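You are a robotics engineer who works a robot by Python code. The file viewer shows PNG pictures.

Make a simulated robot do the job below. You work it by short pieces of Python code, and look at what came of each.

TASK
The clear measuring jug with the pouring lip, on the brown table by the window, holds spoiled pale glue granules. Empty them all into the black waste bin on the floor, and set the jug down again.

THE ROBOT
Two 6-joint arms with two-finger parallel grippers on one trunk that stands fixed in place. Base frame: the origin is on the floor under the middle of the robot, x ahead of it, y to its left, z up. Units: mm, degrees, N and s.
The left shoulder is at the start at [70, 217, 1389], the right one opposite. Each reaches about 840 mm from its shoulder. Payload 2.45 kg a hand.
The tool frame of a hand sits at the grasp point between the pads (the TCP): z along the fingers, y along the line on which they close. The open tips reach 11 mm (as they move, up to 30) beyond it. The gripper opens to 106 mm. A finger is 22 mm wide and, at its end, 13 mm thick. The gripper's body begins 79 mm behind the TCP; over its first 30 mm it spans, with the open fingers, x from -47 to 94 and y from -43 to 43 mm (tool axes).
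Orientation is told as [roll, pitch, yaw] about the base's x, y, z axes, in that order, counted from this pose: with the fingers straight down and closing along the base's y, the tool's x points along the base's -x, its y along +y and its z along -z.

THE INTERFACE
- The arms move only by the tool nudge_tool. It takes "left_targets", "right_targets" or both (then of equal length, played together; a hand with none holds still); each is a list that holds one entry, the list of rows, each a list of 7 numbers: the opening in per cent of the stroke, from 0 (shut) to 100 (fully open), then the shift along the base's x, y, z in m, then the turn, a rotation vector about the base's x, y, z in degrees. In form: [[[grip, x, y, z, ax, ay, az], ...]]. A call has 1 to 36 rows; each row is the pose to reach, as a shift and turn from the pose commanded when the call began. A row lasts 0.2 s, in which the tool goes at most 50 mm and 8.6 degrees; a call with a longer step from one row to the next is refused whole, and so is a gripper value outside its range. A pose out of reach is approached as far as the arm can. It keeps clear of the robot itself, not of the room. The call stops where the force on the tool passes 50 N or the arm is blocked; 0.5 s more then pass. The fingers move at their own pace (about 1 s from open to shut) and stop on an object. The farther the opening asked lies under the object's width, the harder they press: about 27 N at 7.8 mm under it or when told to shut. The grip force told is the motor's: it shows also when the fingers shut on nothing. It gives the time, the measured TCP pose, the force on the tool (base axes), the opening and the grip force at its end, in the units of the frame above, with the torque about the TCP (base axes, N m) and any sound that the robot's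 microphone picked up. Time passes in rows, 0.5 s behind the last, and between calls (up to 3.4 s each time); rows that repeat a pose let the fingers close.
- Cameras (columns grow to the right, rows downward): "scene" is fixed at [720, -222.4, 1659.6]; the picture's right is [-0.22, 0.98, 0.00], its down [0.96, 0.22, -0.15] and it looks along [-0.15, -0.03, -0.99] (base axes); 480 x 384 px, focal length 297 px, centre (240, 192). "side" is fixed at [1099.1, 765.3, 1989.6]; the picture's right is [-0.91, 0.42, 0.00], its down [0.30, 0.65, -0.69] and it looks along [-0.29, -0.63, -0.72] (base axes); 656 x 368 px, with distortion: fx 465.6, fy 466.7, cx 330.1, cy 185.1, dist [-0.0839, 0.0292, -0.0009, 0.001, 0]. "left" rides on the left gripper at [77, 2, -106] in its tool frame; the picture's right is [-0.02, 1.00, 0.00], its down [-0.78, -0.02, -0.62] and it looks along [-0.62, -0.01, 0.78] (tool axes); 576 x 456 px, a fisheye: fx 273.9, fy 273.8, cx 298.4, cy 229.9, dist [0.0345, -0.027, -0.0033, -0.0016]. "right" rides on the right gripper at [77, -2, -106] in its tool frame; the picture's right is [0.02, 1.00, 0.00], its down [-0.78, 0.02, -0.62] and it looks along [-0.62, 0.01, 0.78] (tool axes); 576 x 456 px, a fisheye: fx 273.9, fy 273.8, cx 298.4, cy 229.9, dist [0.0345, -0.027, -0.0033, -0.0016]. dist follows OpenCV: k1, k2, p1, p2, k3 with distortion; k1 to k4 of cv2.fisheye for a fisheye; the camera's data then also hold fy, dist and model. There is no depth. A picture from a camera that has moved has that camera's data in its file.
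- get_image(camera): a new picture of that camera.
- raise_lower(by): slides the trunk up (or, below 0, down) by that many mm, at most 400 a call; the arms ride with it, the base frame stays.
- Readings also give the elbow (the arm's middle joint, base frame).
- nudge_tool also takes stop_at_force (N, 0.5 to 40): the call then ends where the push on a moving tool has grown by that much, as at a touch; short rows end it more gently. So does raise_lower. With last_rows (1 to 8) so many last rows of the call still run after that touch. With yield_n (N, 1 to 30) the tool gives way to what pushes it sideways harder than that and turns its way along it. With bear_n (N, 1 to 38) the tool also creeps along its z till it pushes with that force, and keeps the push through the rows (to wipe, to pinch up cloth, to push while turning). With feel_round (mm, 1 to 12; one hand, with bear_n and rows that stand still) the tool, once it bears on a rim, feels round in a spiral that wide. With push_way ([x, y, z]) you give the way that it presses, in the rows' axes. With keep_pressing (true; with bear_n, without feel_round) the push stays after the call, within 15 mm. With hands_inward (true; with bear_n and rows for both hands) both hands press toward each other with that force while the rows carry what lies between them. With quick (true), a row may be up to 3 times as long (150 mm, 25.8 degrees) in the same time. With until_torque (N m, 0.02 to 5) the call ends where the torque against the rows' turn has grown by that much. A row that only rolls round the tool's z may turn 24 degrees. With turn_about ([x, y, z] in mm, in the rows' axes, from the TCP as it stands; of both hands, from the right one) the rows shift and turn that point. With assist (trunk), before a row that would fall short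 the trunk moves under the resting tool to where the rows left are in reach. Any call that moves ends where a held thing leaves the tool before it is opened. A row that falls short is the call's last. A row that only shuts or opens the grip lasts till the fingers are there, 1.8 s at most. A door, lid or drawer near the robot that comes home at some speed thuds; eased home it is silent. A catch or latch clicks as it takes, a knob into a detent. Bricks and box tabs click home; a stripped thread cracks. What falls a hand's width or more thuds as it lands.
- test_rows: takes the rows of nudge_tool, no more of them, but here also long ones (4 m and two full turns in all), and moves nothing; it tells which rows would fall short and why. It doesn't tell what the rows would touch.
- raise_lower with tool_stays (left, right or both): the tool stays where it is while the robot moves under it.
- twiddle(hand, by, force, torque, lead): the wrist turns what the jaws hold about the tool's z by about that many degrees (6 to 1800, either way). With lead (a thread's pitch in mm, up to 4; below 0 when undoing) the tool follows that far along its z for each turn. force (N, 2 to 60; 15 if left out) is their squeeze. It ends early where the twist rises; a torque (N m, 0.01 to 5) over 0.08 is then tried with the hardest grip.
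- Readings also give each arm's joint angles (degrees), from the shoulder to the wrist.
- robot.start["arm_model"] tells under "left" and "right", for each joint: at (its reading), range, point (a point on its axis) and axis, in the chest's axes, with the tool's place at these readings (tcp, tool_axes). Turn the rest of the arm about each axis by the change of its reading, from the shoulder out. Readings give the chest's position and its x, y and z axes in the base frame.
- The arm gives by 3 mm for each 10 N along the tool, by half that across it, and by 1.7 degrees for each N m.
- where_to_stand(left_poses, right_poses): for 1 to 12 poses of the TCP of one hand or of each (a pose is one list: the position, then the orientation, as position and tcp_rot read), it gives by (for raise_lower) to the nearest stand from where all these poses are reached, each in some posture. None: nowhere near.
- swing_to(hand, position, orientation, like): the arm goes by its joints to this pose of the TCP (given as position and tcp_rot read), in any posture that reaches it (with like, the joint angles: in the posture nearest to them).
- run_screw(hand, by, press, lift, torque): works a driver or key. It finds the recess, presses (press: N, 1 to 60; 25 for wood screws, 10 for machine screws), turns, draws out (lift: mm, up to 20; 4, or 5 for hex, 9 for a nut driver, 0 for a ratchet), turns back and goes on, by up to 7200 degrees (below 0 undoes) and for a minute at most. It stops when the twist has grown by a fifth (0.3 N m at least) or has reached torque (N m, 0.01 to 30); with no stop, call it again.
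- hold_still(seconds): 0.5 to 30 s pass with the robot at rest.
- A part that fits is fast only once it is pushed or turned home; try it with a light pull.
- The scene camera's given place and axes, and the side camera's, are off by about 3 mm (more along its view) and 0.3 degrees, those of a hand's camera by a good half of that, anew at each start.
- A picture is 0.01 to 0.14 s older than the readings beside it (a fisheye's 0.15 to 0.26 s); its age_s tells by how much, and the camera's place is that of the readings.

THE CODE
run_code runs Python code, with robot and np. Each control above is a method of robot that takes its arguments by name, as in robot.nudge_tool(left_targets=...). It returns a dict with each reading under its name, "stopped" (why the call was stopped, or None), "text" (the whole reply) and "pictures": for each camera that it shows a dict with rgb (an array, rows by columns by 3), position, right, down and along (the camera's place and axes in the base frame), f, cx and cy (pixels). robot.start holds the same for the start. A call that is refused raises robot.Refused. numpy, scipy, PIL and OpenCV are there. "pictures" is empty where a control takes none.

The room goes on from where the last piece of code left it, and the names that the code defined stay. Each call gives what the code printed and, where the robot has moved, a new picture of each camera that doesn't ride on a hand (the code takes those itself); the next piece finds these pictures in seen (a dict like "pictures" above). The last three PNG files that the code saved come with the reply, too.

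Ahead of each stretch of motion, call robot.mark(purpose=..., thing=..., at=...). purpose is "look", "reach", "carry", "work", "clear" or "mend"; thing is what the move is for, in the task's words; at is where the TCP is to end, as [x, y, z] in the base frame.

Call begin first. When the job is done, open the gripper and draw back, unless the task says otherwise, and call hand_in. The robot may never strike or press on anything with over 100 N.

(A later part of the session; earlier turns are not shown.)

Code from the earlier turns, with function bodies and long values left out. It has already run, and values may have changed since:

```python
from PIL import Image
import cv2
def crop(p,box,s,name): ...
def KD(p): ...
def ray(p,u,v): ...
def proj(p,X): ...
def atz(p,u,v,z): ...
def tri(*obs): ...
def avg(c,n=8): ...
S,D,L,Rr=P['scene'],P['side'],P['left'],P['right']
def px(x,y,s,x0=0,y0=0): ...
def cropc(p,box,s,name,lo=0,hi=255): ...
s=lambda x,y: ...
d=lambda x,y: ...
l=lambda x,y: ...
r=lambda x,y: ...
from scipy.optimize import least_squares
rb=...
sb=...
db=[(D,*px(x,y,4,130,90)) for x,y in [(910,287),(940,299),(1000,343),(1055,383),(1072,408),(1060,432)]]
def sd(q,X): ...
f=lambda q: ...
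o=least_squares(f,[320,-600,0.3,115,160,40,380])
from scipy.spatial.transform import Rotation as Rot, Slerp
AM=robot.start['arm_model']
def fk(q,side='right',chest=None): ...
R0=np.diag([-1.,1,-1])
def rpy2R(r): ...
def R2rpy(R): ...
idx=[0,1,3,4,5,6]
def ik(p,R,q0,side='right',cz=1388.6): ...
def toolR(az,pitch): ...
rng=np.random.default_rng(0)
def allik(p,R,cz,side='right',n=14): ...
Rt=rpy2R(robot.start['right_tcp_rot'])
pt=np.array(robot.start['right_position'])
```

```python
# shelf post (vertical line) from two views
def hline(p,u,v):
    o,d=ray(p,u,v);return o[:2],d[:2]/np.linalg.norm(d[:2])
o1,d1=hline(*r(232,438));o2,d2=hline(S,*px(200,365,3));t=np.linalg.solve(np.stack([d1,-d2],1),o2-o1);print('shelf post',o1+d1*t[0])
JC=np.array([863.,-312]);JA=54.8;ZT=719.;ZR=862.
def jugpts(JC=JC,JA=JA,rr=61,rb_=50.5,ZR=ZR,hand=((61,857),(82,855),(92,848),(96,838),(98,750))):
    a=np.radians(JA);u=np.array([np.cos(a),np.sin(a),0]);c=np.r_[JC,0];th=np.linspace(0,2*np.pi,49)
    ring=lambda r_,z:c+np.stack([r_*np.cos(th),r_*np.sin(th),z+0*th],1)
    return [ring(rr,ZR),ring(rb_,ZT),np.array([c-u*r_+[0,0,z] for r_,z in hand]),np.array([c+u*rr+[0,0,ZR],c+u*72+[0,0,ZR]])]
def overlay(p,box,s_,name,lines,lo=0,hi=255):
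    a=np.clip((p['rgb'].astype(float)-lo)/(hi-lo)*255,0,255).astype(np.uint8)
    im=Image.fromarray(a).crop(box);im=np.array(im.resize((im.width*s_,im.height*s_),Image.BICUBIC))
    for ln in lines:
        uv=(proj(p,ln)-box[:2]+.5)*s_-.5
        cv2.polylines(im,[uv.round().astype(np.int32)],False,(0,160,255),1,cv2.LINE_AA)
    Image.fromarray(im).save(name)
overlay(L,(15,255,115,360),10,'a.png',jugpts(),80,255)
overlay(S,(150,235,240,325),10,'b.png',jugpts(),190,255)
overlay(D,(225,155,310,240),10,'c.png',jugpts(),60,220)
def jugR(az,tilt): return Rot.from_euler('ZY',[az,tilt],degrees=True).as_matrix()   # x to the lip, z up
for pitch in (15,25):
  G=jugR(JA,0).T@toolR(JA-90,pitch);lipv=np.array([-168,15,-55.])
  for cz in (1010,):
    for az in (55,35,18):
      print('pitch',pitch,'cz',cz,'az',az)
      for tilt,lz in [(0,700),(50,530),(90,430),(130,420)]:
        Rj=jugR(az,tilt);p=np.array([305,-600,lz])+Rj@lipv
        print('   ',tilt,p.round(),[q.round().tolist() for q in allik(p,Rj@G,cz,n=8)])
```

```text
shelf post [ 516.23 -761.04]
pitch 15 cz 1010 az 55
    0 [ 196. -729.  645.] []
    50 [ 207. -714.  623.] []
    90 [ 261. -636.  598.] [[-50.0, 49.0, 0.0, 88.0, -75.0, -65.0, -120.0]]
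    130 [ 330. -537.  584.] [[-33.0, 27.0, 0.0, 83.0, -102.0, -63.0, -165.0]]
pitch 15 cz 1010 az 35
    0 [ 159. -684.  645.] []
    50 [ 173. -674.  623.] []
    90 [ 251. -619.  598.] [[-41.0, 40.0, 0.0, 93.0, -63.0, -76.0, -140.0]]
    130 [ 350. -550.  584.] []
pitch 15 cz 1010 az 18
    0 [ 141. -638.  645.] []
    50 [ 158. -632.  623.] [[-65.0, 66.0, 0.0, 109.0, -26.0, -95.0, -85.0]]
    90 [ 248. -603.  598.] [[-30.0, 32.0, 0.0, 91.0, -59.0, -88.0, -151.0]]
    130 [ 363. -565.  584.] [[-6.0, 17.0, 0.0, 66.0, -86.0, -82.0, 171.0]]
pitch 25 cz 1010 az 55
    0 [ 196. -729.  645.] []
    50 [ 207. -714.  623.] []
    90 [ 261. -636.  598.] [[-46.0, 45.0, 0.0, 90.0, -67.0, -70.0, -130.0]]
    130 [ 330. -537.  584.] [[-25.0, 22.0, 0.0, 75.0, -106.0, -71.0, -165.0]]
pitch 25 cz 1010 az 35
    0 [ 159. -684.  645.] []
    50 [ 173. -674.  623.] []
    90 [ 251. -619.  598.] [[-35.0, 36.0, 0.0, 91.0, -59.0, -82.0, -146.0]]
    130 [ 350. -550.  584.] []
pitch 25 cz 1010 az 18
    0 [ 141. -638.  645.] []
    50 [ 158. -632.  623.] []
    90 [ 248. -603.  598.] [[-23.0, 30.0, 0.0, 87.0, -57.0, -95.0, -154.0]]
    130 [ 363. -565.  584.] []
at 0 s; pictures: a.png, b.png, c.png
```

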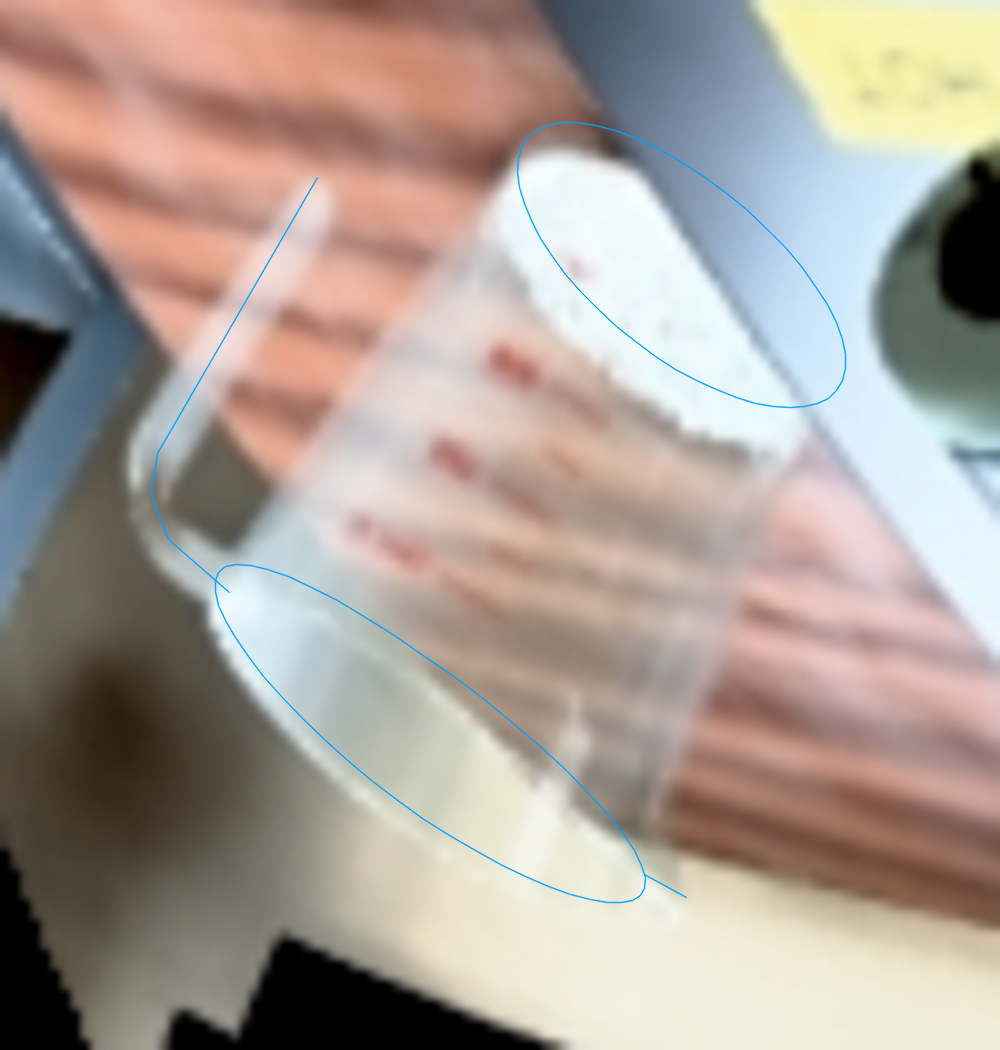

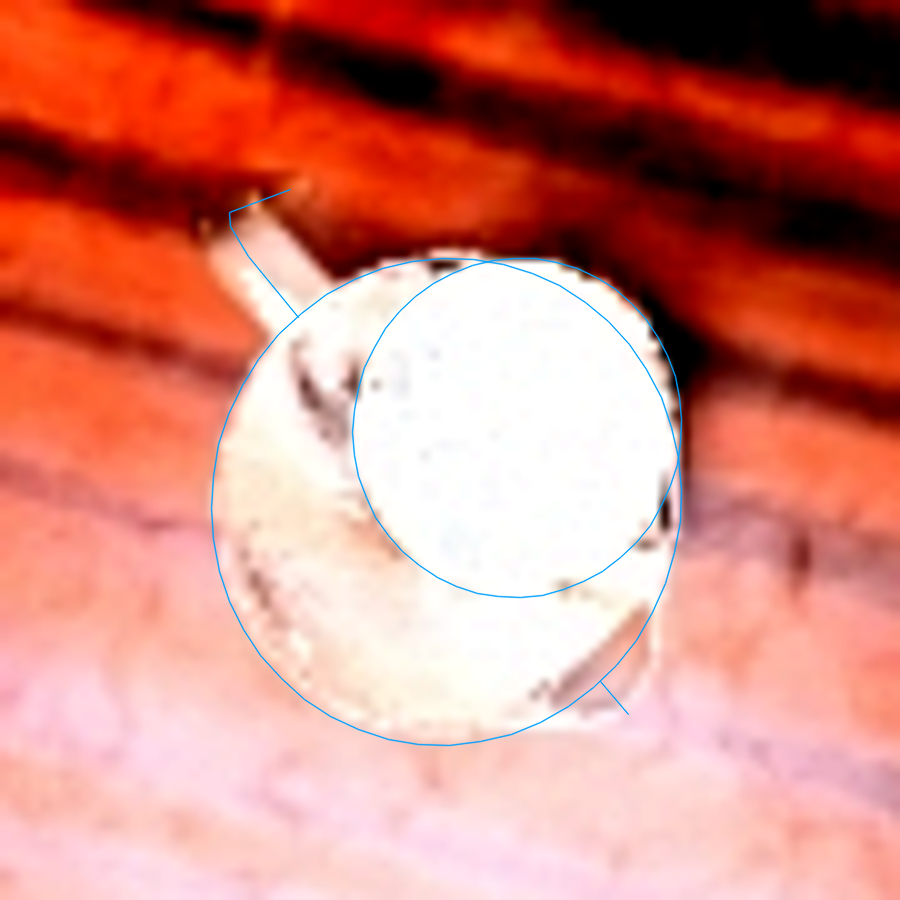

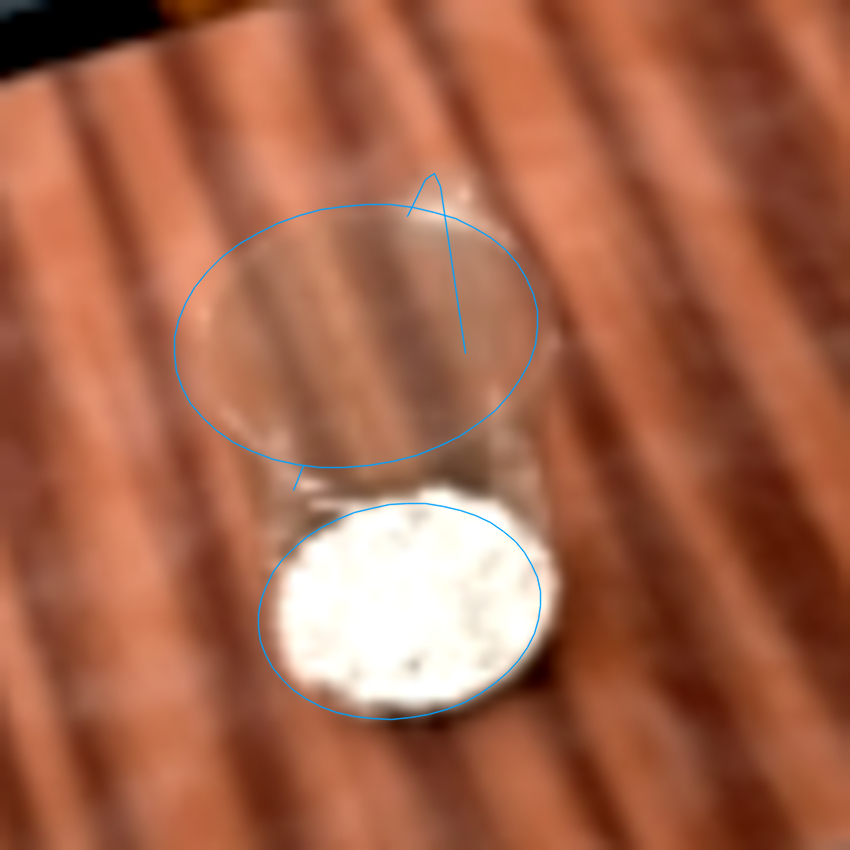

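```python
RG=np.array(AM['right']['range'])
def marg(q): return min(np.min((q-RG[:,0])[idx]),np.min((RG[:,1]-q)[idx]))
def ikfree(p,R,q0,cz,side='right'):
    def f(x):
        q=np.zeros(7);q[idx]=x;a,b,_=fk(q,side,[3.5,-1.5,cz])
        return np.r_[a-p,200*Rot.from_matrix(b@R.T).as_rotvec()]
    o=least_squares(f,np.array(q0,float)[idx],max_nfev=40)
    q=np.zeros(7);q[idx]=o.x;return q,np.linalg.norm(o.fun)
BC=np.array([324,-585.])
for pitch in (10,20):
  G=jugR(JA,0).T@toolR(JA-90,pitch)
  for cz in (1060,1000):
    for az in (75,60,45):
      print('pitch',pitch,'cz',cz,'az',az);q=[-50,49,0,88,-75,-65,-120]
      u=np.array([np.cos(np.radians(az)),np.sin(np.radians(az))])
      for tilt,lz,off in [(60,500,15),(85,440,0),(110,420,-10),(135,420,-25)]:
        Rj=jugR(az,tilt);p=np.r_[BC+off*u,lz]+Rj@lipv
        q,e=ikfree(p,Rj@G,q,cz);print('   ',tilt,p.round(),q.round(),round(marg(q)),round(e))
```

```text
pitch 10 cz 1060 az 75
    60 [ 279. -694.  618.] [ -40.   51.    0.   56. -124.  -52.  -43.] 26 0
    85 [ 292. -648.  603.] [ -37.   44.    0.   59. -124.  -54.  -76.] 29 0
    110 [ 308. -585.  597.] [ -36.   37.    0.   65. -125.  -56. -109.] 30 0
    135 [ 324. -528.  578.] [ -30.   29.    0.   62. -136.  -60. -135.] 28 0
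pitch 10 cz 1060 az 60
    60 [ 253. -679.  618.] [-49.  51.   0.  72. -92. -54. -69.] 17 0
    85 [ 276. -638.  603.] [ -41.   42.    0.   72.  -99.  -55. -100.] 25 0
    110 [ 309. -581.  597.] [ -35.   33.    0.   73. -106.  -56. -130.] 31 0
    135 [ 338. -530.  578.] [ -27.   24.    0.   67. -120.  -58. -153.] 19 0
pitch 10 cz 1060 az 45
    60 [ 231. -657.  618.] [-50.  47.   0.  84. -72. -62. -89.] 16 0
    85 [ 264. -623.  603.] [ -39.   37.    0.   80.  -82.  -61. -119.] 27 0
    110 [ 310. -577.  597.] [ -30.   27.    0.   77.  -93.  -61. -148.] 24 0
    135 [ 352. -536.  578.] [ -20.   19.    0.   66. -107.  -62. -169.] 3 0
pitch 10 cz 1000 az 75
    60 [ 279. -694.  618.] [-63.  68.   0.  73. -94. -60. -53.] 3 0
    85 [ 292. -648.  603.] [-55.  59.   0.  77. -99. -59. -87.] 11 0
    110 [ 308. -585.  597.] [ -50.   50.    0.   83. -105.  -59. -120.] 16 0
    135 [ 324. -528.  578.] [ -43.   38.    0.   82. -119.  -57. -146.] 23 0
pitch 10 cz 1000 az 60
    60 [ 253. -679.  618.] [-72.  73.   0.  87. -66. -70. -70.] -6 0
    85 [ 276. -638.  603.] [ -56.   57.    0.   88.  -79.  -64. -106.] 10 0
    110 [ 309. -581.  597.] [ -47.   44.    0.   90.  -89.  -61. -140.] 19 0
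    135 [ 338. -530.  578.] [ -37.   32.    0.   86. -105.  -57. -165.] 7 0
pitch 10 cz 1000 az 45
    60 [ 231. -657.  618.] [-70.  71.   0.  98. -51. -79. -84.] -4 0
    85 [ 264. -623.  603.] [ -52.   50.    0.   95.  -66.  -71. -123.] 14 0
    110 [ 310. -577.  597.] [ -40.   37.    0.   93.  -79.  -66. -157.] 15 0
    135 [ 352. -536.  578.] [ -29.   25.    0.   85.  -95.  -62. -181.] -9 0
pitch 20 cz 1060 az 75
    60 [ 279. -694.  618.] [-48.  55.   0.  69. -98. -46. -62.] 18 0
    85 [ 292. -648.  603.] [ -39.   43.    0.   68. -106.  -51.  -93.] 27 0
    110 [ 308. -585.  597.] [ -32.   33.    0.   66. -117.  -59. -119.] 34 0
    135 [ 324. -528.  578.] [ -23.   24.    0.   54. -134.  -68. -137.] 30 0
pitch 20 cz 1060 az 60
    60 [ 253. -679.  618.] [-52.  54.   0.  82. -71. -54. -84.] 14 0
    85 [ 276. -638.  603.] [ -39.   40.    0.   77.  -85.  -57. -114.] 27 0
    110 [ 309. -581.  597.] [ -30.   28.    0.   71. -102.  -62. -137.] 35 0
    135 [ 338. -530.  578.] [ -19.   20.    0.   57. -121.  -68. -153.] 19 0
pitch 20 cz 1060 az 45
    60 [ 231. -657.  618.] [ -50.   50.    0.   90.  -56.  -65. -100.] 16 0
    85 [ 264. -623.  603.] [ -35.   34.    0.   82.  -73.  -66. -129.] 31 0
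    110 [ 310. -577.  597.] [ -23.   23.    0.   72.  -91.  -69. -151.] 21 0
    135 [ 352. -536.  578.] [ -11.   16.    0.   54. -111.  -73. -166.] 6 0
pitch 20 cz 1000 az 75
    60 [ 279. -694.  618.] [-85.  90.   0.  84. -58. -73. -59.] -19 0
    85 [ 292. -648.  603.] [ -56.   59.    0.   84.  -83.  -60. -101.] 10 0
    110 [ 308. -585.  597.] [ -45.   44.    0.   84. -100.  -61. -129.] 21 0
    135 [ 324. -528.  578.] [ -36.   31.    0.   77. -121.  -63. -148.] 24 0
pitch 20 cz 1000 az 60
    60 [ 253. -679.  618.] [-84.  90.   0.  94. -41. -80. -69.] -18 4
    85 [ 276. -638.  603.] [-108.  125.    0.   92.   -4. -102.  -72.] -42 0
    110 [ 309. -581.  597.] [-114.  143.    0.   89.   16. -111.  -90.] -48 0
    135 [ 338. -530.  578.] [-122.  155.    0.   79.   28. -115. -113.] -56 0
pitch 20 cz 1000 az 45
    60 [ 231. -657.  618.] [-76.  85.   0. 103. -29. -86. -81.] -10 0
    85 [ 264. -623.  603.] [ -46.   47.    0.   97.  -59.  -75. -133.] 20 0
    110 [ 310. -577.  597.] [ -32.   30.    0.   89.  -80.  -72. -161.] 11 0
    135 [ 352. -536.  578.] [ -21.   20.    0.   76. -101.  -70. -178.] -6 0
at 0 s; pictures: none, as the robot has not moved
```

```python
PITCH=12;DZ=335
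def state(rd): 
    global ST; ST=rd
    print({k:rd[k] for k in rd if k not in('text','pictures','arm_model') and (not k.startswith('left') or k=='left_position') and k!='chest axes'})
def cur(side='right'): return np.array(ST[side+'_position'],float),rpy2R(ST[side+'_tcp_rot'])
def mkrows(poses,grips,base):
    p0,Rb=base;rows=[];prev=np.zeros(3)
    grips=np.broadcast_to(grips,len(poses))
    for (p,R),g in zip(poses,grips):
        v=Rot.from_matrix(R@Rb.T).as_rotvec(degrees=True);n=np.linalg.norm(v)
        if n>1e-6:
            w=v-360*v/n
            if np.linalg.norm(w-prev)<np.linalg.norm(v-prev): v=w
        prev=v;rows.append([float(g),*map(float,(p-p0)/1000),*map(float,v)])
    return rows
def steps(poses,base):
    a=[base]+list(poses)
    return max(np.linalg.norm(a[i+1][0]-a[i][0]) for i in range(len(poses))),max(np.degrees(Rot.from_matrix(a[i+1][1]@a[i][1].T).magnitude()) for i in range(len(poses)))
def ease(n,a=.25):
    t=(np.arange(n)+.5)/n;v=np.minimum(1,np.minimum(t,1-t)/a);v=np.sin(v*np.pi/2);return np.cumsum(v)/v.sum()
ST=robot.start
uj=np.array([np.cos(np.radians(JA)),np.sin(np.radians(JA)),0])
H=np.r_[JC,800]-95*uj;Rg=toolR(JA-90,PITCH);pg=H-Rg[:,2]*14;ppre=pg-Rg[:,2]*85
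print(H,pg,ppre)
qg,e=ik(pg,Rg,[46,5,0,45,-67,-34,-107],cz=1388.6-DZ);print(qg,e)
qp,e=ik(ppre,Rg,qg,cz=1388.6-DZ);print(qp,e)
q0=np.array(ST['right_joint angles']);b=cur()
f0=fk(q0);poses=[];E=ease(32,.2)
for t in E:
    q=q0+(qp-q0)*t;p,R,pts=fk(q);p=p+(b[0]-f0[0])*(1-t);poses.append((p,R))
for p,R in poses[::3]:print(p.round(),R[:,2],R[:,0])
print(steps(poses,b))
rowsR=mkrows(poses,100+(24-100)*np.clip(E*1.3,0,1),b)
bl=cur('left');EL=np.r_[ease(14),np.ones(18)]
rowsL=mkrows([(bl[0]+np.array([-185,20,0])*t,bl[1]) for t in EL],100,bl)
print(ik(bl[0]+[-185,20,0],bl[1],ST['left_joint angles'],'left'))
print(robot.test_rows(left_targets=[rowsL],right_targets=[rowsR])['text'])
```

```text
[ 808.24 -389.63  800.  ] [ 797.05 -381.74  802.91] [ 729.11 -333.81  820.58]
[  44.98    4.54    0.     47.13  -62.05  -34.92 -111.9 ] 4.367475949342226e-12
[  28.32   -0.77    0.     77.53  -54.28  -44.72 -127.69] 3.273743586605514e-13
[ 319. -409.  941.] [ 0.01 -0.   -1.  ] [-1.   -0.01 -0.01]
[ 355. -429.  944.] [ 0.14 -0.05 -0.99] [-0.98 -0.17 -0.13]
[ 409. -459.  954.] [ 0.33 -0.14 -0.93] [-0.87 -0.42 -0.25]
[ 457. -484.  967.] [ 0.48 -0.23 -0.85] [-0.73 -0.65 -0.24]
[ 500. -500.  981.] [ 0.59 -0.32 -0.74] [-0.58 -0.81 -0.1 ]
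[ 540. -502.  996.] [ 0.65 -0.4  -0.64] [-0.44 -0.89  0.11]
[ 581. -491. 1014.] [ 0.7  -0.47 -0.54] [-0.31 -0.88  0.37]
[ 623. -465. 1039.] [ 0.73 -0.52 -0.45] [-0.17 -0.77  0.61]
[ 666. -424. 1073.] [ 0.75 -0.55 -0.36] [-0.03 -0.57  0.82]
[ 706. -373. 1119.] [ 0.78 -0.57 -0.27] [ 0.1  -0.31  0.94]
[ 728. -337. 1153.] [ 0.8  -0.56 -0.21] [ 0.17 -0.13  0.98]
(np.float64(27.296981890819836), np.float64(6.461655599613298))
(array([ -13.48,    7.04,    0.  ,  119.89,    7.03, -106.29,    3.62]), np.float64(1.6694415931457913e-13))
every row is in reach
at 0 s; pictures: scene, side
```

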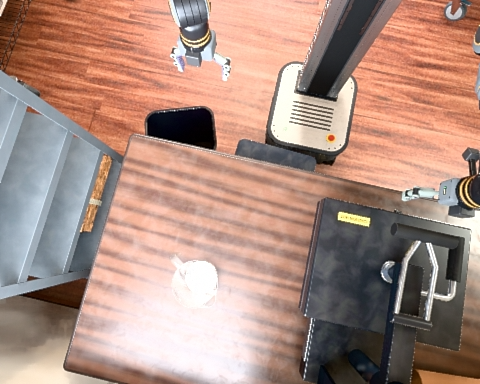

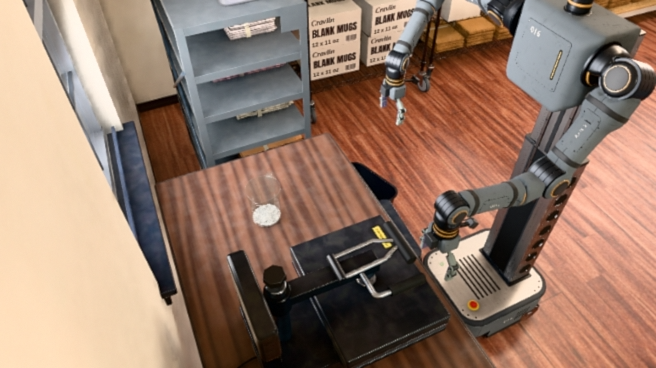

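```python
from scipy.interpolate import CubicSpline,PchipInterpolator
G=jugR(JA,0).T@Rg;hv=jugR(JA,0).T@(pg-H)
def tcp_of(w):
    Rj=jugR(w[3],w[4]);return np.array(w[:3])+Rj@hv,Rj@G
W=[(808,-390,800,55,0),(795,-392,845,55,0),(620,-490,860,45,0),(430,-620,855,30,0),(330,-670,835,22,0),(270,-690,790,22,8),(255,-695,710,35,30),(265,-690,625,55,58)]
q=qg
for w in W:
    p,R=tcp_of(w);q,e=ikfree(p,R,q,1388.6-DZ);print(w,q.round(),round(marg(q)),round(e),fk(q,chest=[3.5,-1.5,1388.6-DZ])[2][[3,5]].round().tolist())
print()
poses2=[(b[0]+(ppre+[0,0,DZ]-b[0])*t,R) for t,(p,R) in zip(E,poses)]
q=q0
for i,(p,R) in enumerate(poses2):
    q,e=ikfree(p,R,q,1388.6)
    if i%3==1:print(p.round(),q.round(),round(marg(q)))
```

```text
(808, -390, 800, 55, 0) [  45.    5.    0.   47.  -62.  -35. -112.] 28 0 [[300.0, -241.0, 864.0], [623.0, -260.0, 848.0]]
(795, -392, 845, 55, 0) [  42.    5.    0.   61.  -50.  -40. -126.] 28 0 [[289.0, -245.0, 852.0], [610.0, -262.0, 893.0]]
(620, -490, 860, 45, 0) [  12.   27.    0.  103.  -31.  -62. -126.] 41 0 [[155.0, -350.0, 801.0], [460.0, -330.0, 908.0]]
(430, -620, 855, 30, 0) [-32.  90.   0. 115.  -5. -90. -62.] 25 33 [[95.0, -514.0, 1038.0], [355.0, -404.0, 879.0]]
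(330, -670, 835, 22, 0) [ -44.   90.    0.  110.   -6. -100.  -49.] 15 69 [[91.0, -514.0, 1033.0], [315.0, -433.0, 814.0]]
(270, -690, 790, 22, 8) [-61.  90.   0. 105. -12. -99. -40.] 5 69 [[85.0, -514.0, 1028.0], [240.0, -457.0, 750.0]]
(255, -695, 710, 35, 30) [-76.  90.   0. 100. -25. -88. -47.] -10 28 [[77.0, -514.0, 1025.0], [153.0, -490.0, 711.0]]
(265, -690, 625, 55, 58) [-53.  55.   0.  81. -75. -57. -78.] 13 0 [[-48.0, -461.0, 929.0], [103.0, -527.0, 650.0]]

[ 323. -406.  945.] [-42.  89.   0. 115.  66. -51.  31.] 24
[ 357. -400.  962.] [-41.  90.   0. 119.  53. -49.  31.] 25
[ 402. -392.  986.] [-30.  68.   0. 122.  34. -62.  11.] 22
[ 447. -384. 1009.] [-20.  48.   0. 122.  16. -71. -15.] 22
[ 492. -376. 1033.] [-12.  31.   0. 120.  -1. -72. -41.] 24
[ 538. -368. 1056.] [ -4.  18.   0. 115. -15. -69. -63.] 29
[ 583. -360. 1080.] [  4.   9.   0. 108. -26. -64. -82.] 32
[ 628. -352. 1103.] [ 11.   4.   0. 100. -35. -58. -98.] 27
[ 673. -344. 1127.] [  19.    1.    0.   91.  -44.  -53. -113.] 24
[ 713. -337. 1147.] [  26.   -0.    0.   82.  -51.  -47. -124.] 23
[ 729. -334. 1156.] [  28.   -1.    0.   78.  -54.  -45. -128.] 22
at 0 s; pictures: none, as the robot has not moved
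```

```python
def boxd(X,lo,hi):
    lo=np.array(lo,float);hi=np.array(hi,float);e=np.abs(X-(lo+hi)/2)-(hi-lo)/2
    return np.linalg.norm(np.maximum(e,0),axis=-1)+np.minimum(e.max(-1),0)
OBS={'table':([463,-652,620],[1200,900,720]),'shelf':([490,-1700,0],[1100,-740,1400]),'stool':([350,-310,0],[660,-10,605]),'stoolleg':([305,-345,0],[400,-280,350]),'press':([560,-35,700],[1100,400,1100]),'bin':([160,-780,0],[490,-390,380])}
th=np.linspace(0,2*np.pi,16,endpoint=False)
JP=np.array([[95+r_*np.cos(t),r_*np.sin(t),z] for r_,z in((51,-81),(56,-10),(61,63)) for t in th]+[[168,0,63],[-5,0,-52]])
TP=np.array([[x,y,z] for x in(-47,94) for y in(-43,43) for z in(-79,-135)]+[[0,0,30],[110,0,-115]])
def clear(p,R,pts,G,hv):
    Rj=R@G.T;Hh=p-Rj@hv
    X=np.r_[JP@Rj.T+Hh,TP@R.T+p];A=np.array([pts[3]+(pts[5]-pts[3])*t for t in np.linspace(0,1,5)])
    return np.array([min(boxd(X,*o).min(),boxd(A,*o).min()-55) for o in OBS.values()])
def wof(p,R,G,hv):
    Rj=R@G.T;Hh=p-Rj@hv;y=Rj[:,1];az=np.degrees(np.arctan2(-y[0],y[1]));lean=np.degrees(np.arcsin(y[2]))
    tilt=np.degrees(np.arctan2(-Rj[2,0],Rj[2,2]));return Hh,az,tilt,lean,Hh+Rj@[168,0,63]
def plan(pitch):
    Rg=toolR(JA-90,pitch);G=jugR(JA,0).T@Rg;hv=jugR(JA,0).T@(-Rg[:,2]*14);czg=1006+pitch*4
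    qg,e=ik(H+jugR(JA,0)@hv,Rg,[46,5,0,45,-67,-34,-107],cz=czg)
    tilts=[0,0,0,0,0,8,28,55,82,108,135];N=len(tilts)
    qe=np.array([-25,22,0,50,-125,-60,-150.]);qm=np.array([-40,45,0,75,-70,-55,-75.])
    x0=np.r_[np.array([(qg+(qm-qg)*(i+1)/7)[idx] for i in range(7)]+[(qm+(qe-qm)*(i+1)/4)[idx] for i in range(4)]).ravel(),1140]
    from functools import lru_cache
    @lru_cache(4000)
    def one(i,qq,cz):
        q=np.zeros(7);q[idx]=qq;p,R,pts=fk(q,chest=[3.5,-1.5,cz]);Hh,az,tilt,lean,lip=wof(p,R,G,hv);c=clear(p,R,pts,G,hv)
        res=[lean*10,(tilt-tilts[i])*5,*(np.maximum(0,np.array([48,60,50,50,50,30])-c)*2),*(np.maximum(0,12-(q-RG[:,0])[idx])*5),*(np.maximum(0,12-(RG[:,1]-q)[idx])*5),max(0,q[1]-62)*5,max(0,48-q[3])*5]
        if tilts[i]>80:
            u=np.array([np.cos(np.radians(az)),np.sin(np.radians(az))]);res+=list((lip[:2]-(BC-25*u))*1.)+[(lip[2]-415)*.5]
        return np.array(res),Hh,az,tilt,lip,c,q
    def f(x):
        Q=x[:-1].reshape(N,6);o=[one(i,tuple(Q[i]),x[-1]) for i in range(N)];QQ=np.r_[[qg[idx]],Q]
        HH=np.array([H+[0,0,x[-1]-czg]]+[a[1] for a in o])
        return np.r_[np.concatenate([a[0] for a in o]),np.diff(QQ,axis=0).ravel()*.2,np.diff(QQ,2,axis=0).ravel()*.4,np.diff(HH,2,axis=0).ravel()*.1]
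    o=least_squares(f,x0,max_nfev=60);print('pitch',pitch,'czg',czg,'cz',o.x[-1],qg.round(),o.cost);out=[]
    for i in range(N):
        _,Hh,az,tilt,lip,c,q=one(i,tuple(o.x[:-1].reshape(N,6)[i]),o.x[-1]);print(Hh.round(),round(az),round(tilt),'lip',lip.round(),'clr',c.round(),q.round());out.append([*Hh,az,tilt])
    return np.array(out)
W5=plan(6)
```

```text
pitch 6 czg 1030 cz 1104.8429196831044 [  44.    4.    0.   49.  -71.  -33. -105.] 2729.2673705613065
[ 730. -379.  894.] 31 0 lip [ 874. -292.  957.] clr [ 93. 347. 232. 503.  93. 501.] [  41.   -4.    0.   57.  -82.  -62. -103.]
[ 622. -367.  894.] 9 0 lip [ 788. -341.  959.] clr [ 94. 328. 210. 493.  50. 469.] [  36.  -10.    0.   65.  -91.  -86. -101.]
[ 502. -369.  841.] -11 -4 lip [ 663. -400.  914.] clr [ 43. 294. 162. 440.  55. 387.] [  25.  -10.    0.   72.  -95. -104.  -92.]
[ 246. -411.  528.] -1 2 lip [ 416. -415.  586.] clr [ 58. 298.  42.  95. 318.  62.] [ -8.  -4.   0.  50. -88. -90. -44.]
[ 243. -455.  514.] 1 0 lip [ 411. -453.  576.] clr [ 68. 263.  56. 101. 352.  52.] [ -8.   1.   0.  48. -86. -84. -40.]
[ 243. -531.  516.] 10 8 lip [ 415. -499.  555.] clr [ 81. 210.  91. 140. 419.  35.] [-13.  10.   0.  50. -87. -73. -45.]
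[ 249. -615.  546.] 22 27 lip [ 415. -548.  526.] clr [ 98. 156. 143. 202. 492.  27.] [-19.  21.   0.  54. -87. -63. -60.]
[ 242. -666.  573.] 33 55 lip [ 367. -586.  472.] clr [132. 148. 198. 258. 551.  27.] [-24.  29.   0.  54. -92. -58. -78.]
[ 242. -657.  579.] 41 82 lip [ 306. -601.  421.] clr [163. 174. 201. 249. 555.  41.] [ -27.   29.    0.   53. -101.  -58.  -98.]
[ 303. -611.  591.] 52 108 lip [ 308. -605.  412.] clr [139. 167. 151. 208. 507.  32.] [ -25.   28.    0.   56. -114.  -57. -120.]
[ 347. -542.  586.] 61 135 lip [ 312. -607.  423.] clr [107. 167. 102. 164. 471.  43.] [ -22.   23.    0.   55. -130.  -58. -142.]
at 0 s; pictures: none, as the robot has not moved
```

```python
PITCH=6;CZG=1030;Rg=toolR(JA-90,PITCH);pg=H-Rg[:,2]*14;ppre=pg-Rg[:,2]*85
G=jugR(JA,0).T@Rg;hv=jugR(JA,0).T@(pg-H);LIP=np.array([168,0,63.])
qg,e=ik(pg,Rg,[46,5,0,45,-67,-34,-107],cz=CZG)
def wl(x,y,z,az,tilt): return (*(np.array([x,y,z])-jugR(az,tilt)@LIP),az,tilt)
def spline(W,n,a=.2,wr=3.5,E=None):
    W=np.array(W,float);sc=np.array([1,1,1,wr,wr]);s_=np.r_[0,np.cumsum(np.linalg.norm(np.diff(W,axis=0)*sc,axis=1))]
    return PchipInterpolator(s_/s_[-1],W)(ease(n,a) if E is None else E)
def check(ws,cz,q,every=2):
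    for i,w in enumerate(ws):
        p,R=tcp_of(w);q,e=ikfree(p,R,q,cz);c=clear(*fk(q,chest=[3.5,-1.5,cz]),G,hv)
        if i%every==every-1 or e>1:print(np.round(w),'lip',(w[:3]+jugR(w[3],w[4])@LIP).round(),q.round()[idx],round(marg(q)),round(e),c.round())
    return q
W=[(808,-390,920,55,0),(620,-470,885,45,0),(440,-560,860,30,0),(335,-620,835,22,0),(275,-655,770,22,6),(250,-675,680,30,28),wl(335,-590,475,40,62),wl(310,-603,425,46,85),wl(308,-605,420,53,110),wl(312,-603,440,60,133)]
_=check(spline(W,50),1150,qg)
```

```text
[ 800. -393.  918.   55.    0.] lip [ 897. -256.  981.] [  42.    5.   53.  -69.  -34. -107.] 28 0 [117. 338. 274. 543. 168. 526.]
[ 776. -403.  913.   54.    0.] lip [ 875. -267.  976.] [  36.    6.   61.  -65.  -36. -111.] 29 0 [112. 328. 258. 525. 177. 511.]
[ 739. -418.  906.   52.    0.] lip [ 843. -286.  969.] [  28.    8.   71.  -60.  -39. -114.] 31 0 [105. 312. 238. 505. 186. 486.]
[ 693. -437.  897.   49.    0.] lip [ 802. -310.  960.] [  20.   11.   82.  -57.  -43. -114.] 34 0 [ 96. 292. 220. 490. 201. 464.]
[ 642. -460.  889.   46.    0.] lip [ 758. -338.  952.] [  11.   15.   91.  -55.  -47. -112.] 38 0 [ 88. 269. 207. 484. 224. 448.]
[ 591. -483.  881.   43.    0.] lip [ 714. -369.  944.] [   3.   21.   98.  -53.  -52. -108.] 44 0 [ 80. 245. 203. 485. 252. 437.]
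[ 541. -508.  874.   39.    0.] lip [ 672. -402.  937.] [  -5.   27.  104.  -51.  -59. -102.] 40 0 [ 73. 220. 208. 481. 281. 420.]
[ 492. -533.  868.   34.    0.] lip [ 630. -438.  931.] [-14.  35. 109. -49. -67. -95.] 35 0 [ 67. 194. 217. 467. 311. 408.]
[ 442. -559.  860.   30.    0.] lip [ 588. -474.  923.] [-23.  45. 112. -45. -75. -85.] 32 0 [ 59. 169. 230. 457. 345. 399.]
[ 392. -587.  851.   26.    0.] lip [ 544. -514.  914.] [-33.  56. 114. -39. -83. -72.] 30 0 [ 50. 134. 230. 451. 381. 390.]
[ 345. -614.  839.   22.    0.] lip [ 500. -551.  902.] [-46.  70. 113. -30. -91. -55.] 20 0 [ 38. 110. 234. 448. 420. 378.]
[ 303. -638.  810.   22.    2.] lip [ 460. -575.  868.] [-55.  73. 110. -30. -90. -46.] 11 0 [ 24. 109. 234. 429. 464. 345.]
[ 273. -656.  766.   22.    6.] lip [ 435. -591.  810.] [-50.  58. 101. -43. -79. -54.] 16 0 [ 51. 112. 223. 395. 495. 289.]
[ 260. -668.  724.   25.   15.] lip [ 422. -593.  740.] [-44.  48.  90. -55. -69. -60.] 22 0 [ 46. 116. 219. 359. 521. 227.]
[ 251. -675.  683.   30.   27.] lip [ 406. -587.  663.] [-39.  40.  78. -69. -61. -65.] 27 0 [ 57. 126. 222. 328. 545. 164.]
[ 242. -676.  643.   33.   39.] lip [ 383. -582.  586.] [-32.  34.  64. -84. -56. -66.] 34 0 [ 77. 140. 228. 313. 562. 108.]
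[ 234. -676.  607.   37.   52.] lip [ 355. -584.  512.] [ -23.   29.   46. -101.  -55.  -65.] 43 0 [118. 155. 221. 285. 566.  62.]
[ 233. -675.  592.   41.   66.] lip [ 328. -593.  463.] [ -15.   27.   31. -114.  -58.  -67.] 29 0 [145. 166. 219. 264. 563.  45.]
[ 252. -662.  587.   45.   82.] lip [ 313. -601.  430.] [  -7.   26.   19. -125.  -62.  -76.] 17 0 [152. 167. 207. 255. 530.  50.]
[ 274. -642.  590.   49.   95.] lip [ 306. -606.  417.] [  -8.   25.   22. -127.  -63.  -90.] 20 0 [146. 166. 183. 236. 530.  37.]
[ 301. -614.  598.   52.  107.] lip [ 308. -605.  419.] [ -12.   24.   33. -127.  -61. -107.] 31 0 [135. 166. 154. 215. 508.  39.]
[ 321. -588.  602.   55.  117.] lip [ 308. -605.  424.] [ -13.   23.   37. -129.  -61. -119.] 35 0 [129. 170. 128. 199. 487.  44.]
[ 335. -565.  604.   58.  126.] lip [ 310. -605.  431.] [ -14.   22.   40. -132.  -62. -129.] 32 0 [116. 169. 111. 189. 474.  51.]
[ 343. -549.  606.   59.  131.] lip [ 311. -604.  438.] [ -14.   21.   41. -134.  -62. -134.] 30 0 [107. 168. 101. 183. 465.  58.]
[ 346. -544.  606.   60.  133.] lip [ 312. -603.  440.] [ -14.   21.   42. -135.  -62. -136.] 29 0 [104. 169.  98. 181. 462.  60.]
at 0 s; pictures: none, as the robot has not moved
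```

```python
DZ=1388.6-CZG
qp,e=ik(ppre,Rg,qg,cz=CZG)
N=28;E=ease(N,.2);poses=[]
for t in E:
    q=q0+(qp-q0)*t;p,R,pts=fk(q);p=p+(b[0]-f0[0])*(1-t)
    poses.append((.5*p+.5*(b[0]+(ppre+[0,0,DZ]-b[0])*t),R))
print(steps(poses,b))
rowsR=mkrows(poses,100+(24-100)*np.clip(E*1.3,0,1),b)
EL=np.r_[ease(14),np.ones(N-14)]
rowsL=mkrows([(bl[0]+np.array([-185,15,0])*t,bl[1]) for t in EL],100,bl)
tx=robot.test_rows(left_targets=[rowsL],right_targets=[rowsR])['text'];print(tx)
if tx.startswith('every row'):
    robot.mark(purpose='reach',thing='clear measuring jug',at=pg.round().tolist())
    state(robot.nudge_tool(left_targets=[rowsL],right_targets=[rowsR]))
    print(ppre+[0,0,DZ],R2rpy(Rg),qp)
    V1=avg('right',4);crop(V1,(0,0,576,456),2,'a.png')
    crop(avg('left',2),(0,0,576,456),2,'b.png')
```

```text
(np.float64(24.306295378309905), np.float64(7.539650851706908))
right hand would fall short: row 2, 4 (row 2: the arm can't take that pose from this posture; short by 5.0 mm and 2.0 degrees; another posture of the arm reaches the last pose; with assist the robot looks for a place from which the rows are in reach)
at 0 s; pictures: scene, side
```

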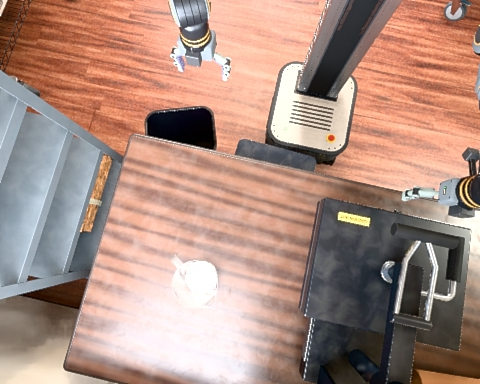

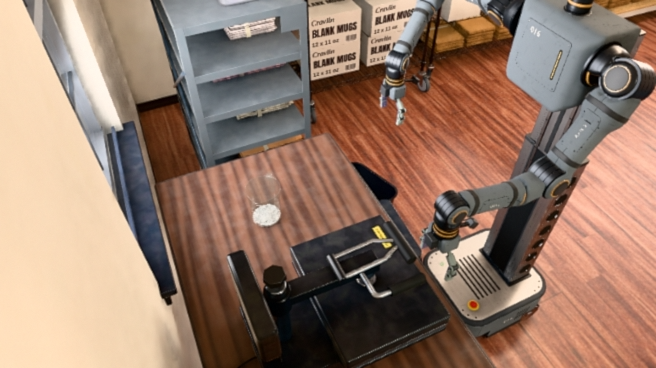

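```python
poses=[]
for t in E:
    q=q0+(qp-q0)*t;p,R,pts=fk(q);p=p+(b[0]-f0[0])*(1-t);k=min(.6,1.5*t)
    poses.append(((1-k)*p+k*(b[0]+(ppre+[0,0,DZ]-b[0])*t),R))
print(steps(poses,b))
rowsR=mkrows(poses,100+(24-100)*np.clip(E*1.3,0,1),b)
tx=robot.test_rows(left_targets=[rowsL],right_targets=[rowsR])['text'];print(tx)
if tx.startswith('every row'):
    robot.mark(purpose='reach',thing='clear measuring jug',at=pg.round().tolist())
    state(robot.nudge_tool(left_targets=[rowsL],right_targets=[rowsR]))
    print(ppre+[0,0,DZ],R2rpy(Rg),qp)
    V1=avg('right',4);crop(V1,(0,0,576,456),2,'a.png')
    crop(avg('left',2),(0,0,576,456),2,'b.png')
```

```text
(np.float64(23.187025692188193), np.float64(7.539650851706908))
every row is in reach
{'stopped': None, 'time_s': 7.0, 'left_position': [345.0, 231.6, 941.4], 'right_position': [726.0, -334.1, 1169.3], 'right_tcp_rot': [2.5, 83.4, 147.3], 'right_wrist_force': [0.7, -0.4, 0.8], 'right_wrist_torque': [0.04, 0.0, 0.05], 'right_grip_width': 26.7, 'right_grip_force': 0.0, 'right_joint angles': [26.4, -1.0, 0.0, 79.5, -61.2, -41.4, -123.1], 'right_elbow': [228.7, -209.9, 1138.5], "right joints allow a turn about the tool's z of": [290.0, -50.0], 'trunk travel left (down, up)': [-862.0, 78.0], 'chest position': [3.7, -0.2, 1388.0]}
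[ 727.78 -332.87 1168.95] [  0.   84.  144.8] [  27.12   -1.2     0.     77.7   -62.99  -40.86 -120.98]
at 7 s; pictures: scene, side, a.png, b.png
```

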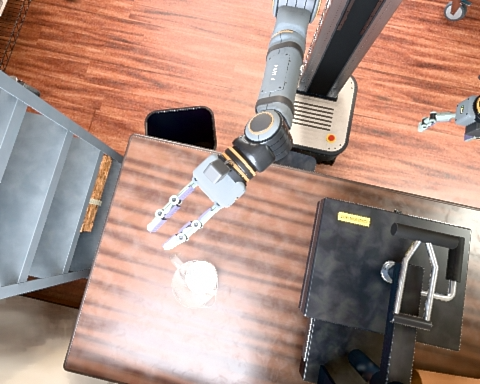

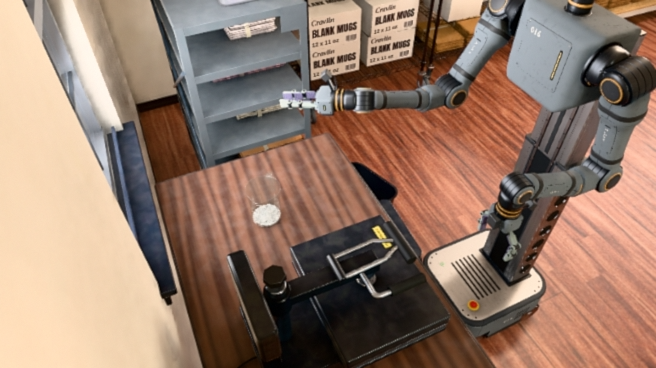

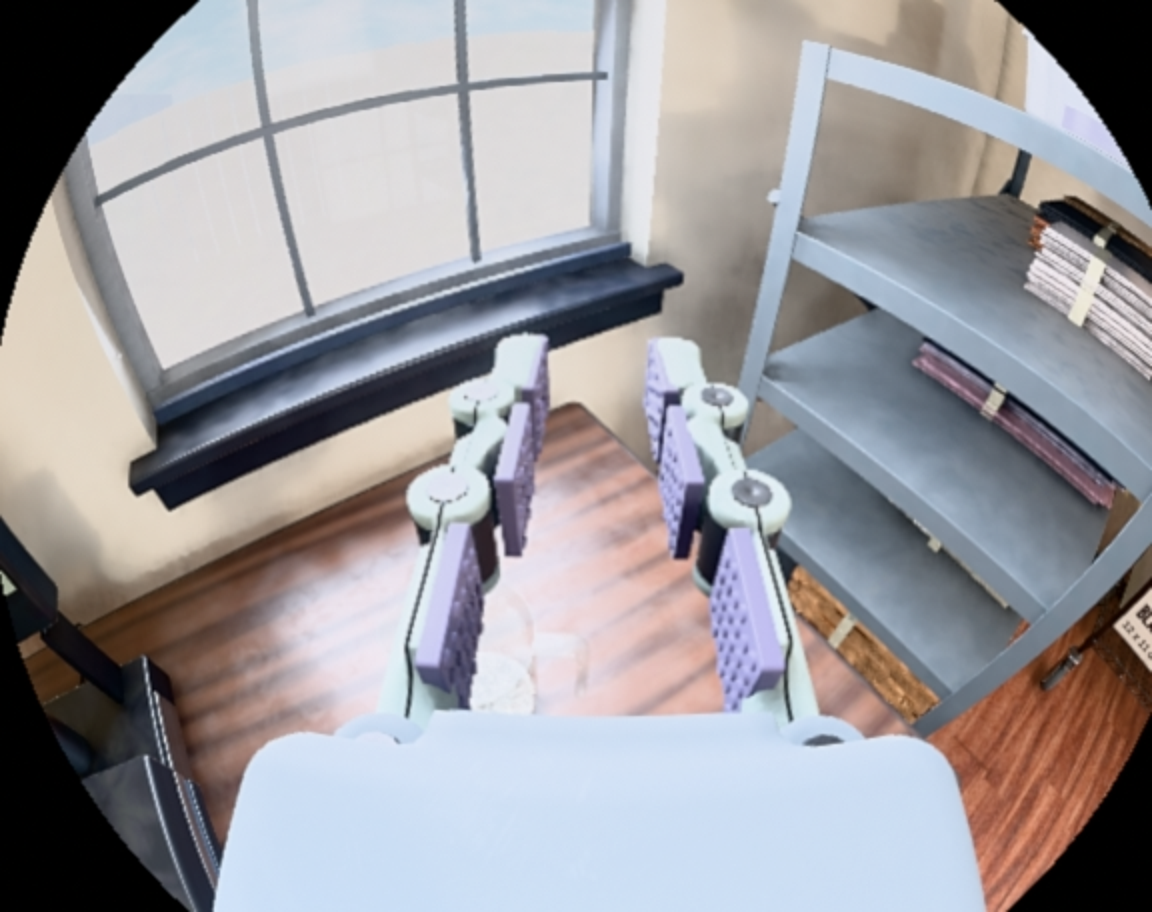

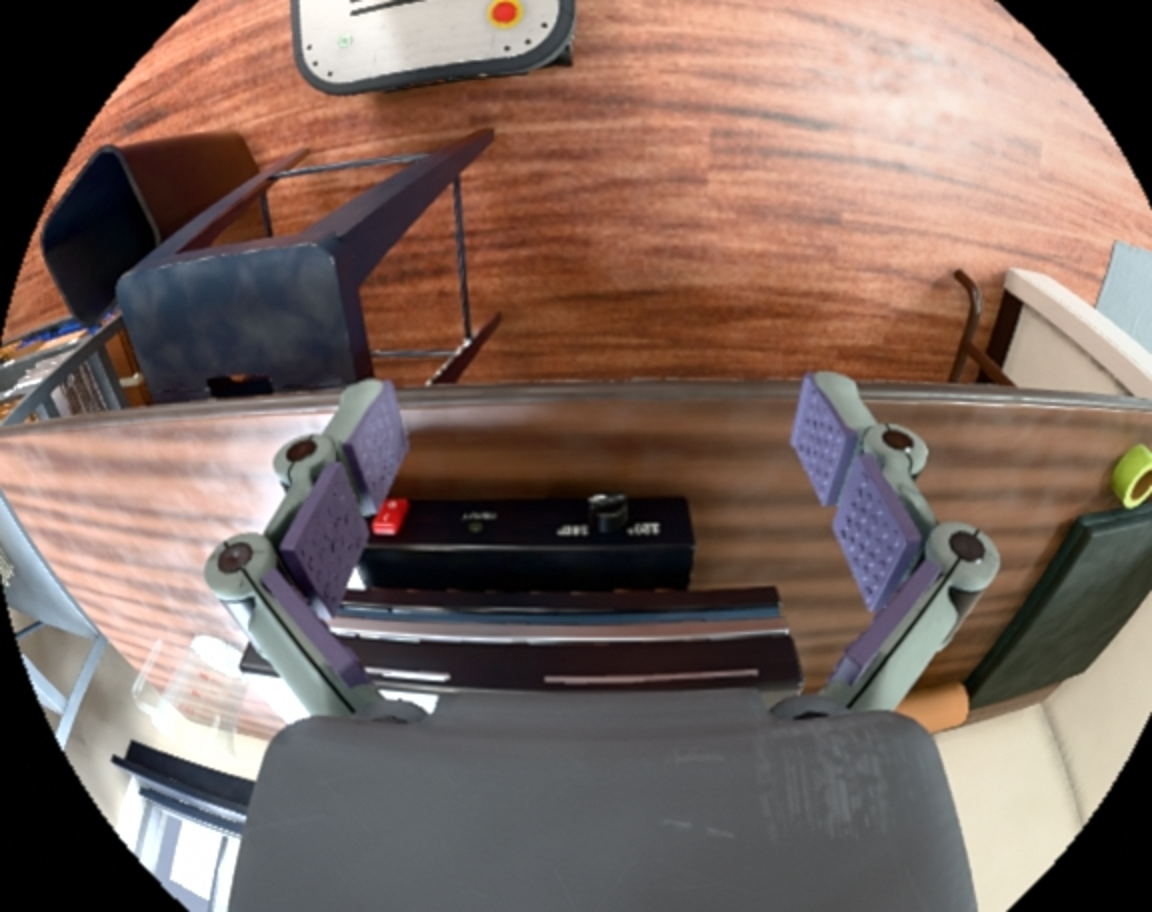

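```python
overlay(V1,(225,280,325,370),10,'a.png',jugpts(),120,255)
state(robot.raise_lower(by=-358))
V2=avg('right',6);crop(V2,(0,0,576,456),2,'b.png')
overlay(V2,(100,30,380,260),4,'c.png',jugpts())
```

```text
{'stopped': None, 'time_s': 11.9, 'left_position': [345.3, 231.3, 582.4], 'right_position': [725.8, -333.9, 813.5], 'right_tcp_rot': [2.3, 83.6, 147.1], 'right_wrist_force': [-0.8, 0.2, 0.2], 'right_wrist_torque': [0.0, 0.01, -0.03], 'right_grip_width': 26.7, 'right_grip_force': 0.1, 'right_joint angles': [26.6, -1.1, 0.0, 79.5, -61.2, -41.5, -123.2], 'right_elbow': [229.4, -211.5, 776.2], 'trunk travel left (down, up)': [-504.0, 436.0], 'chest position': [2.6, 0.3, 1030.5]}
at 12 s; pictures: scene, side, a.png, b.png, c.png
```

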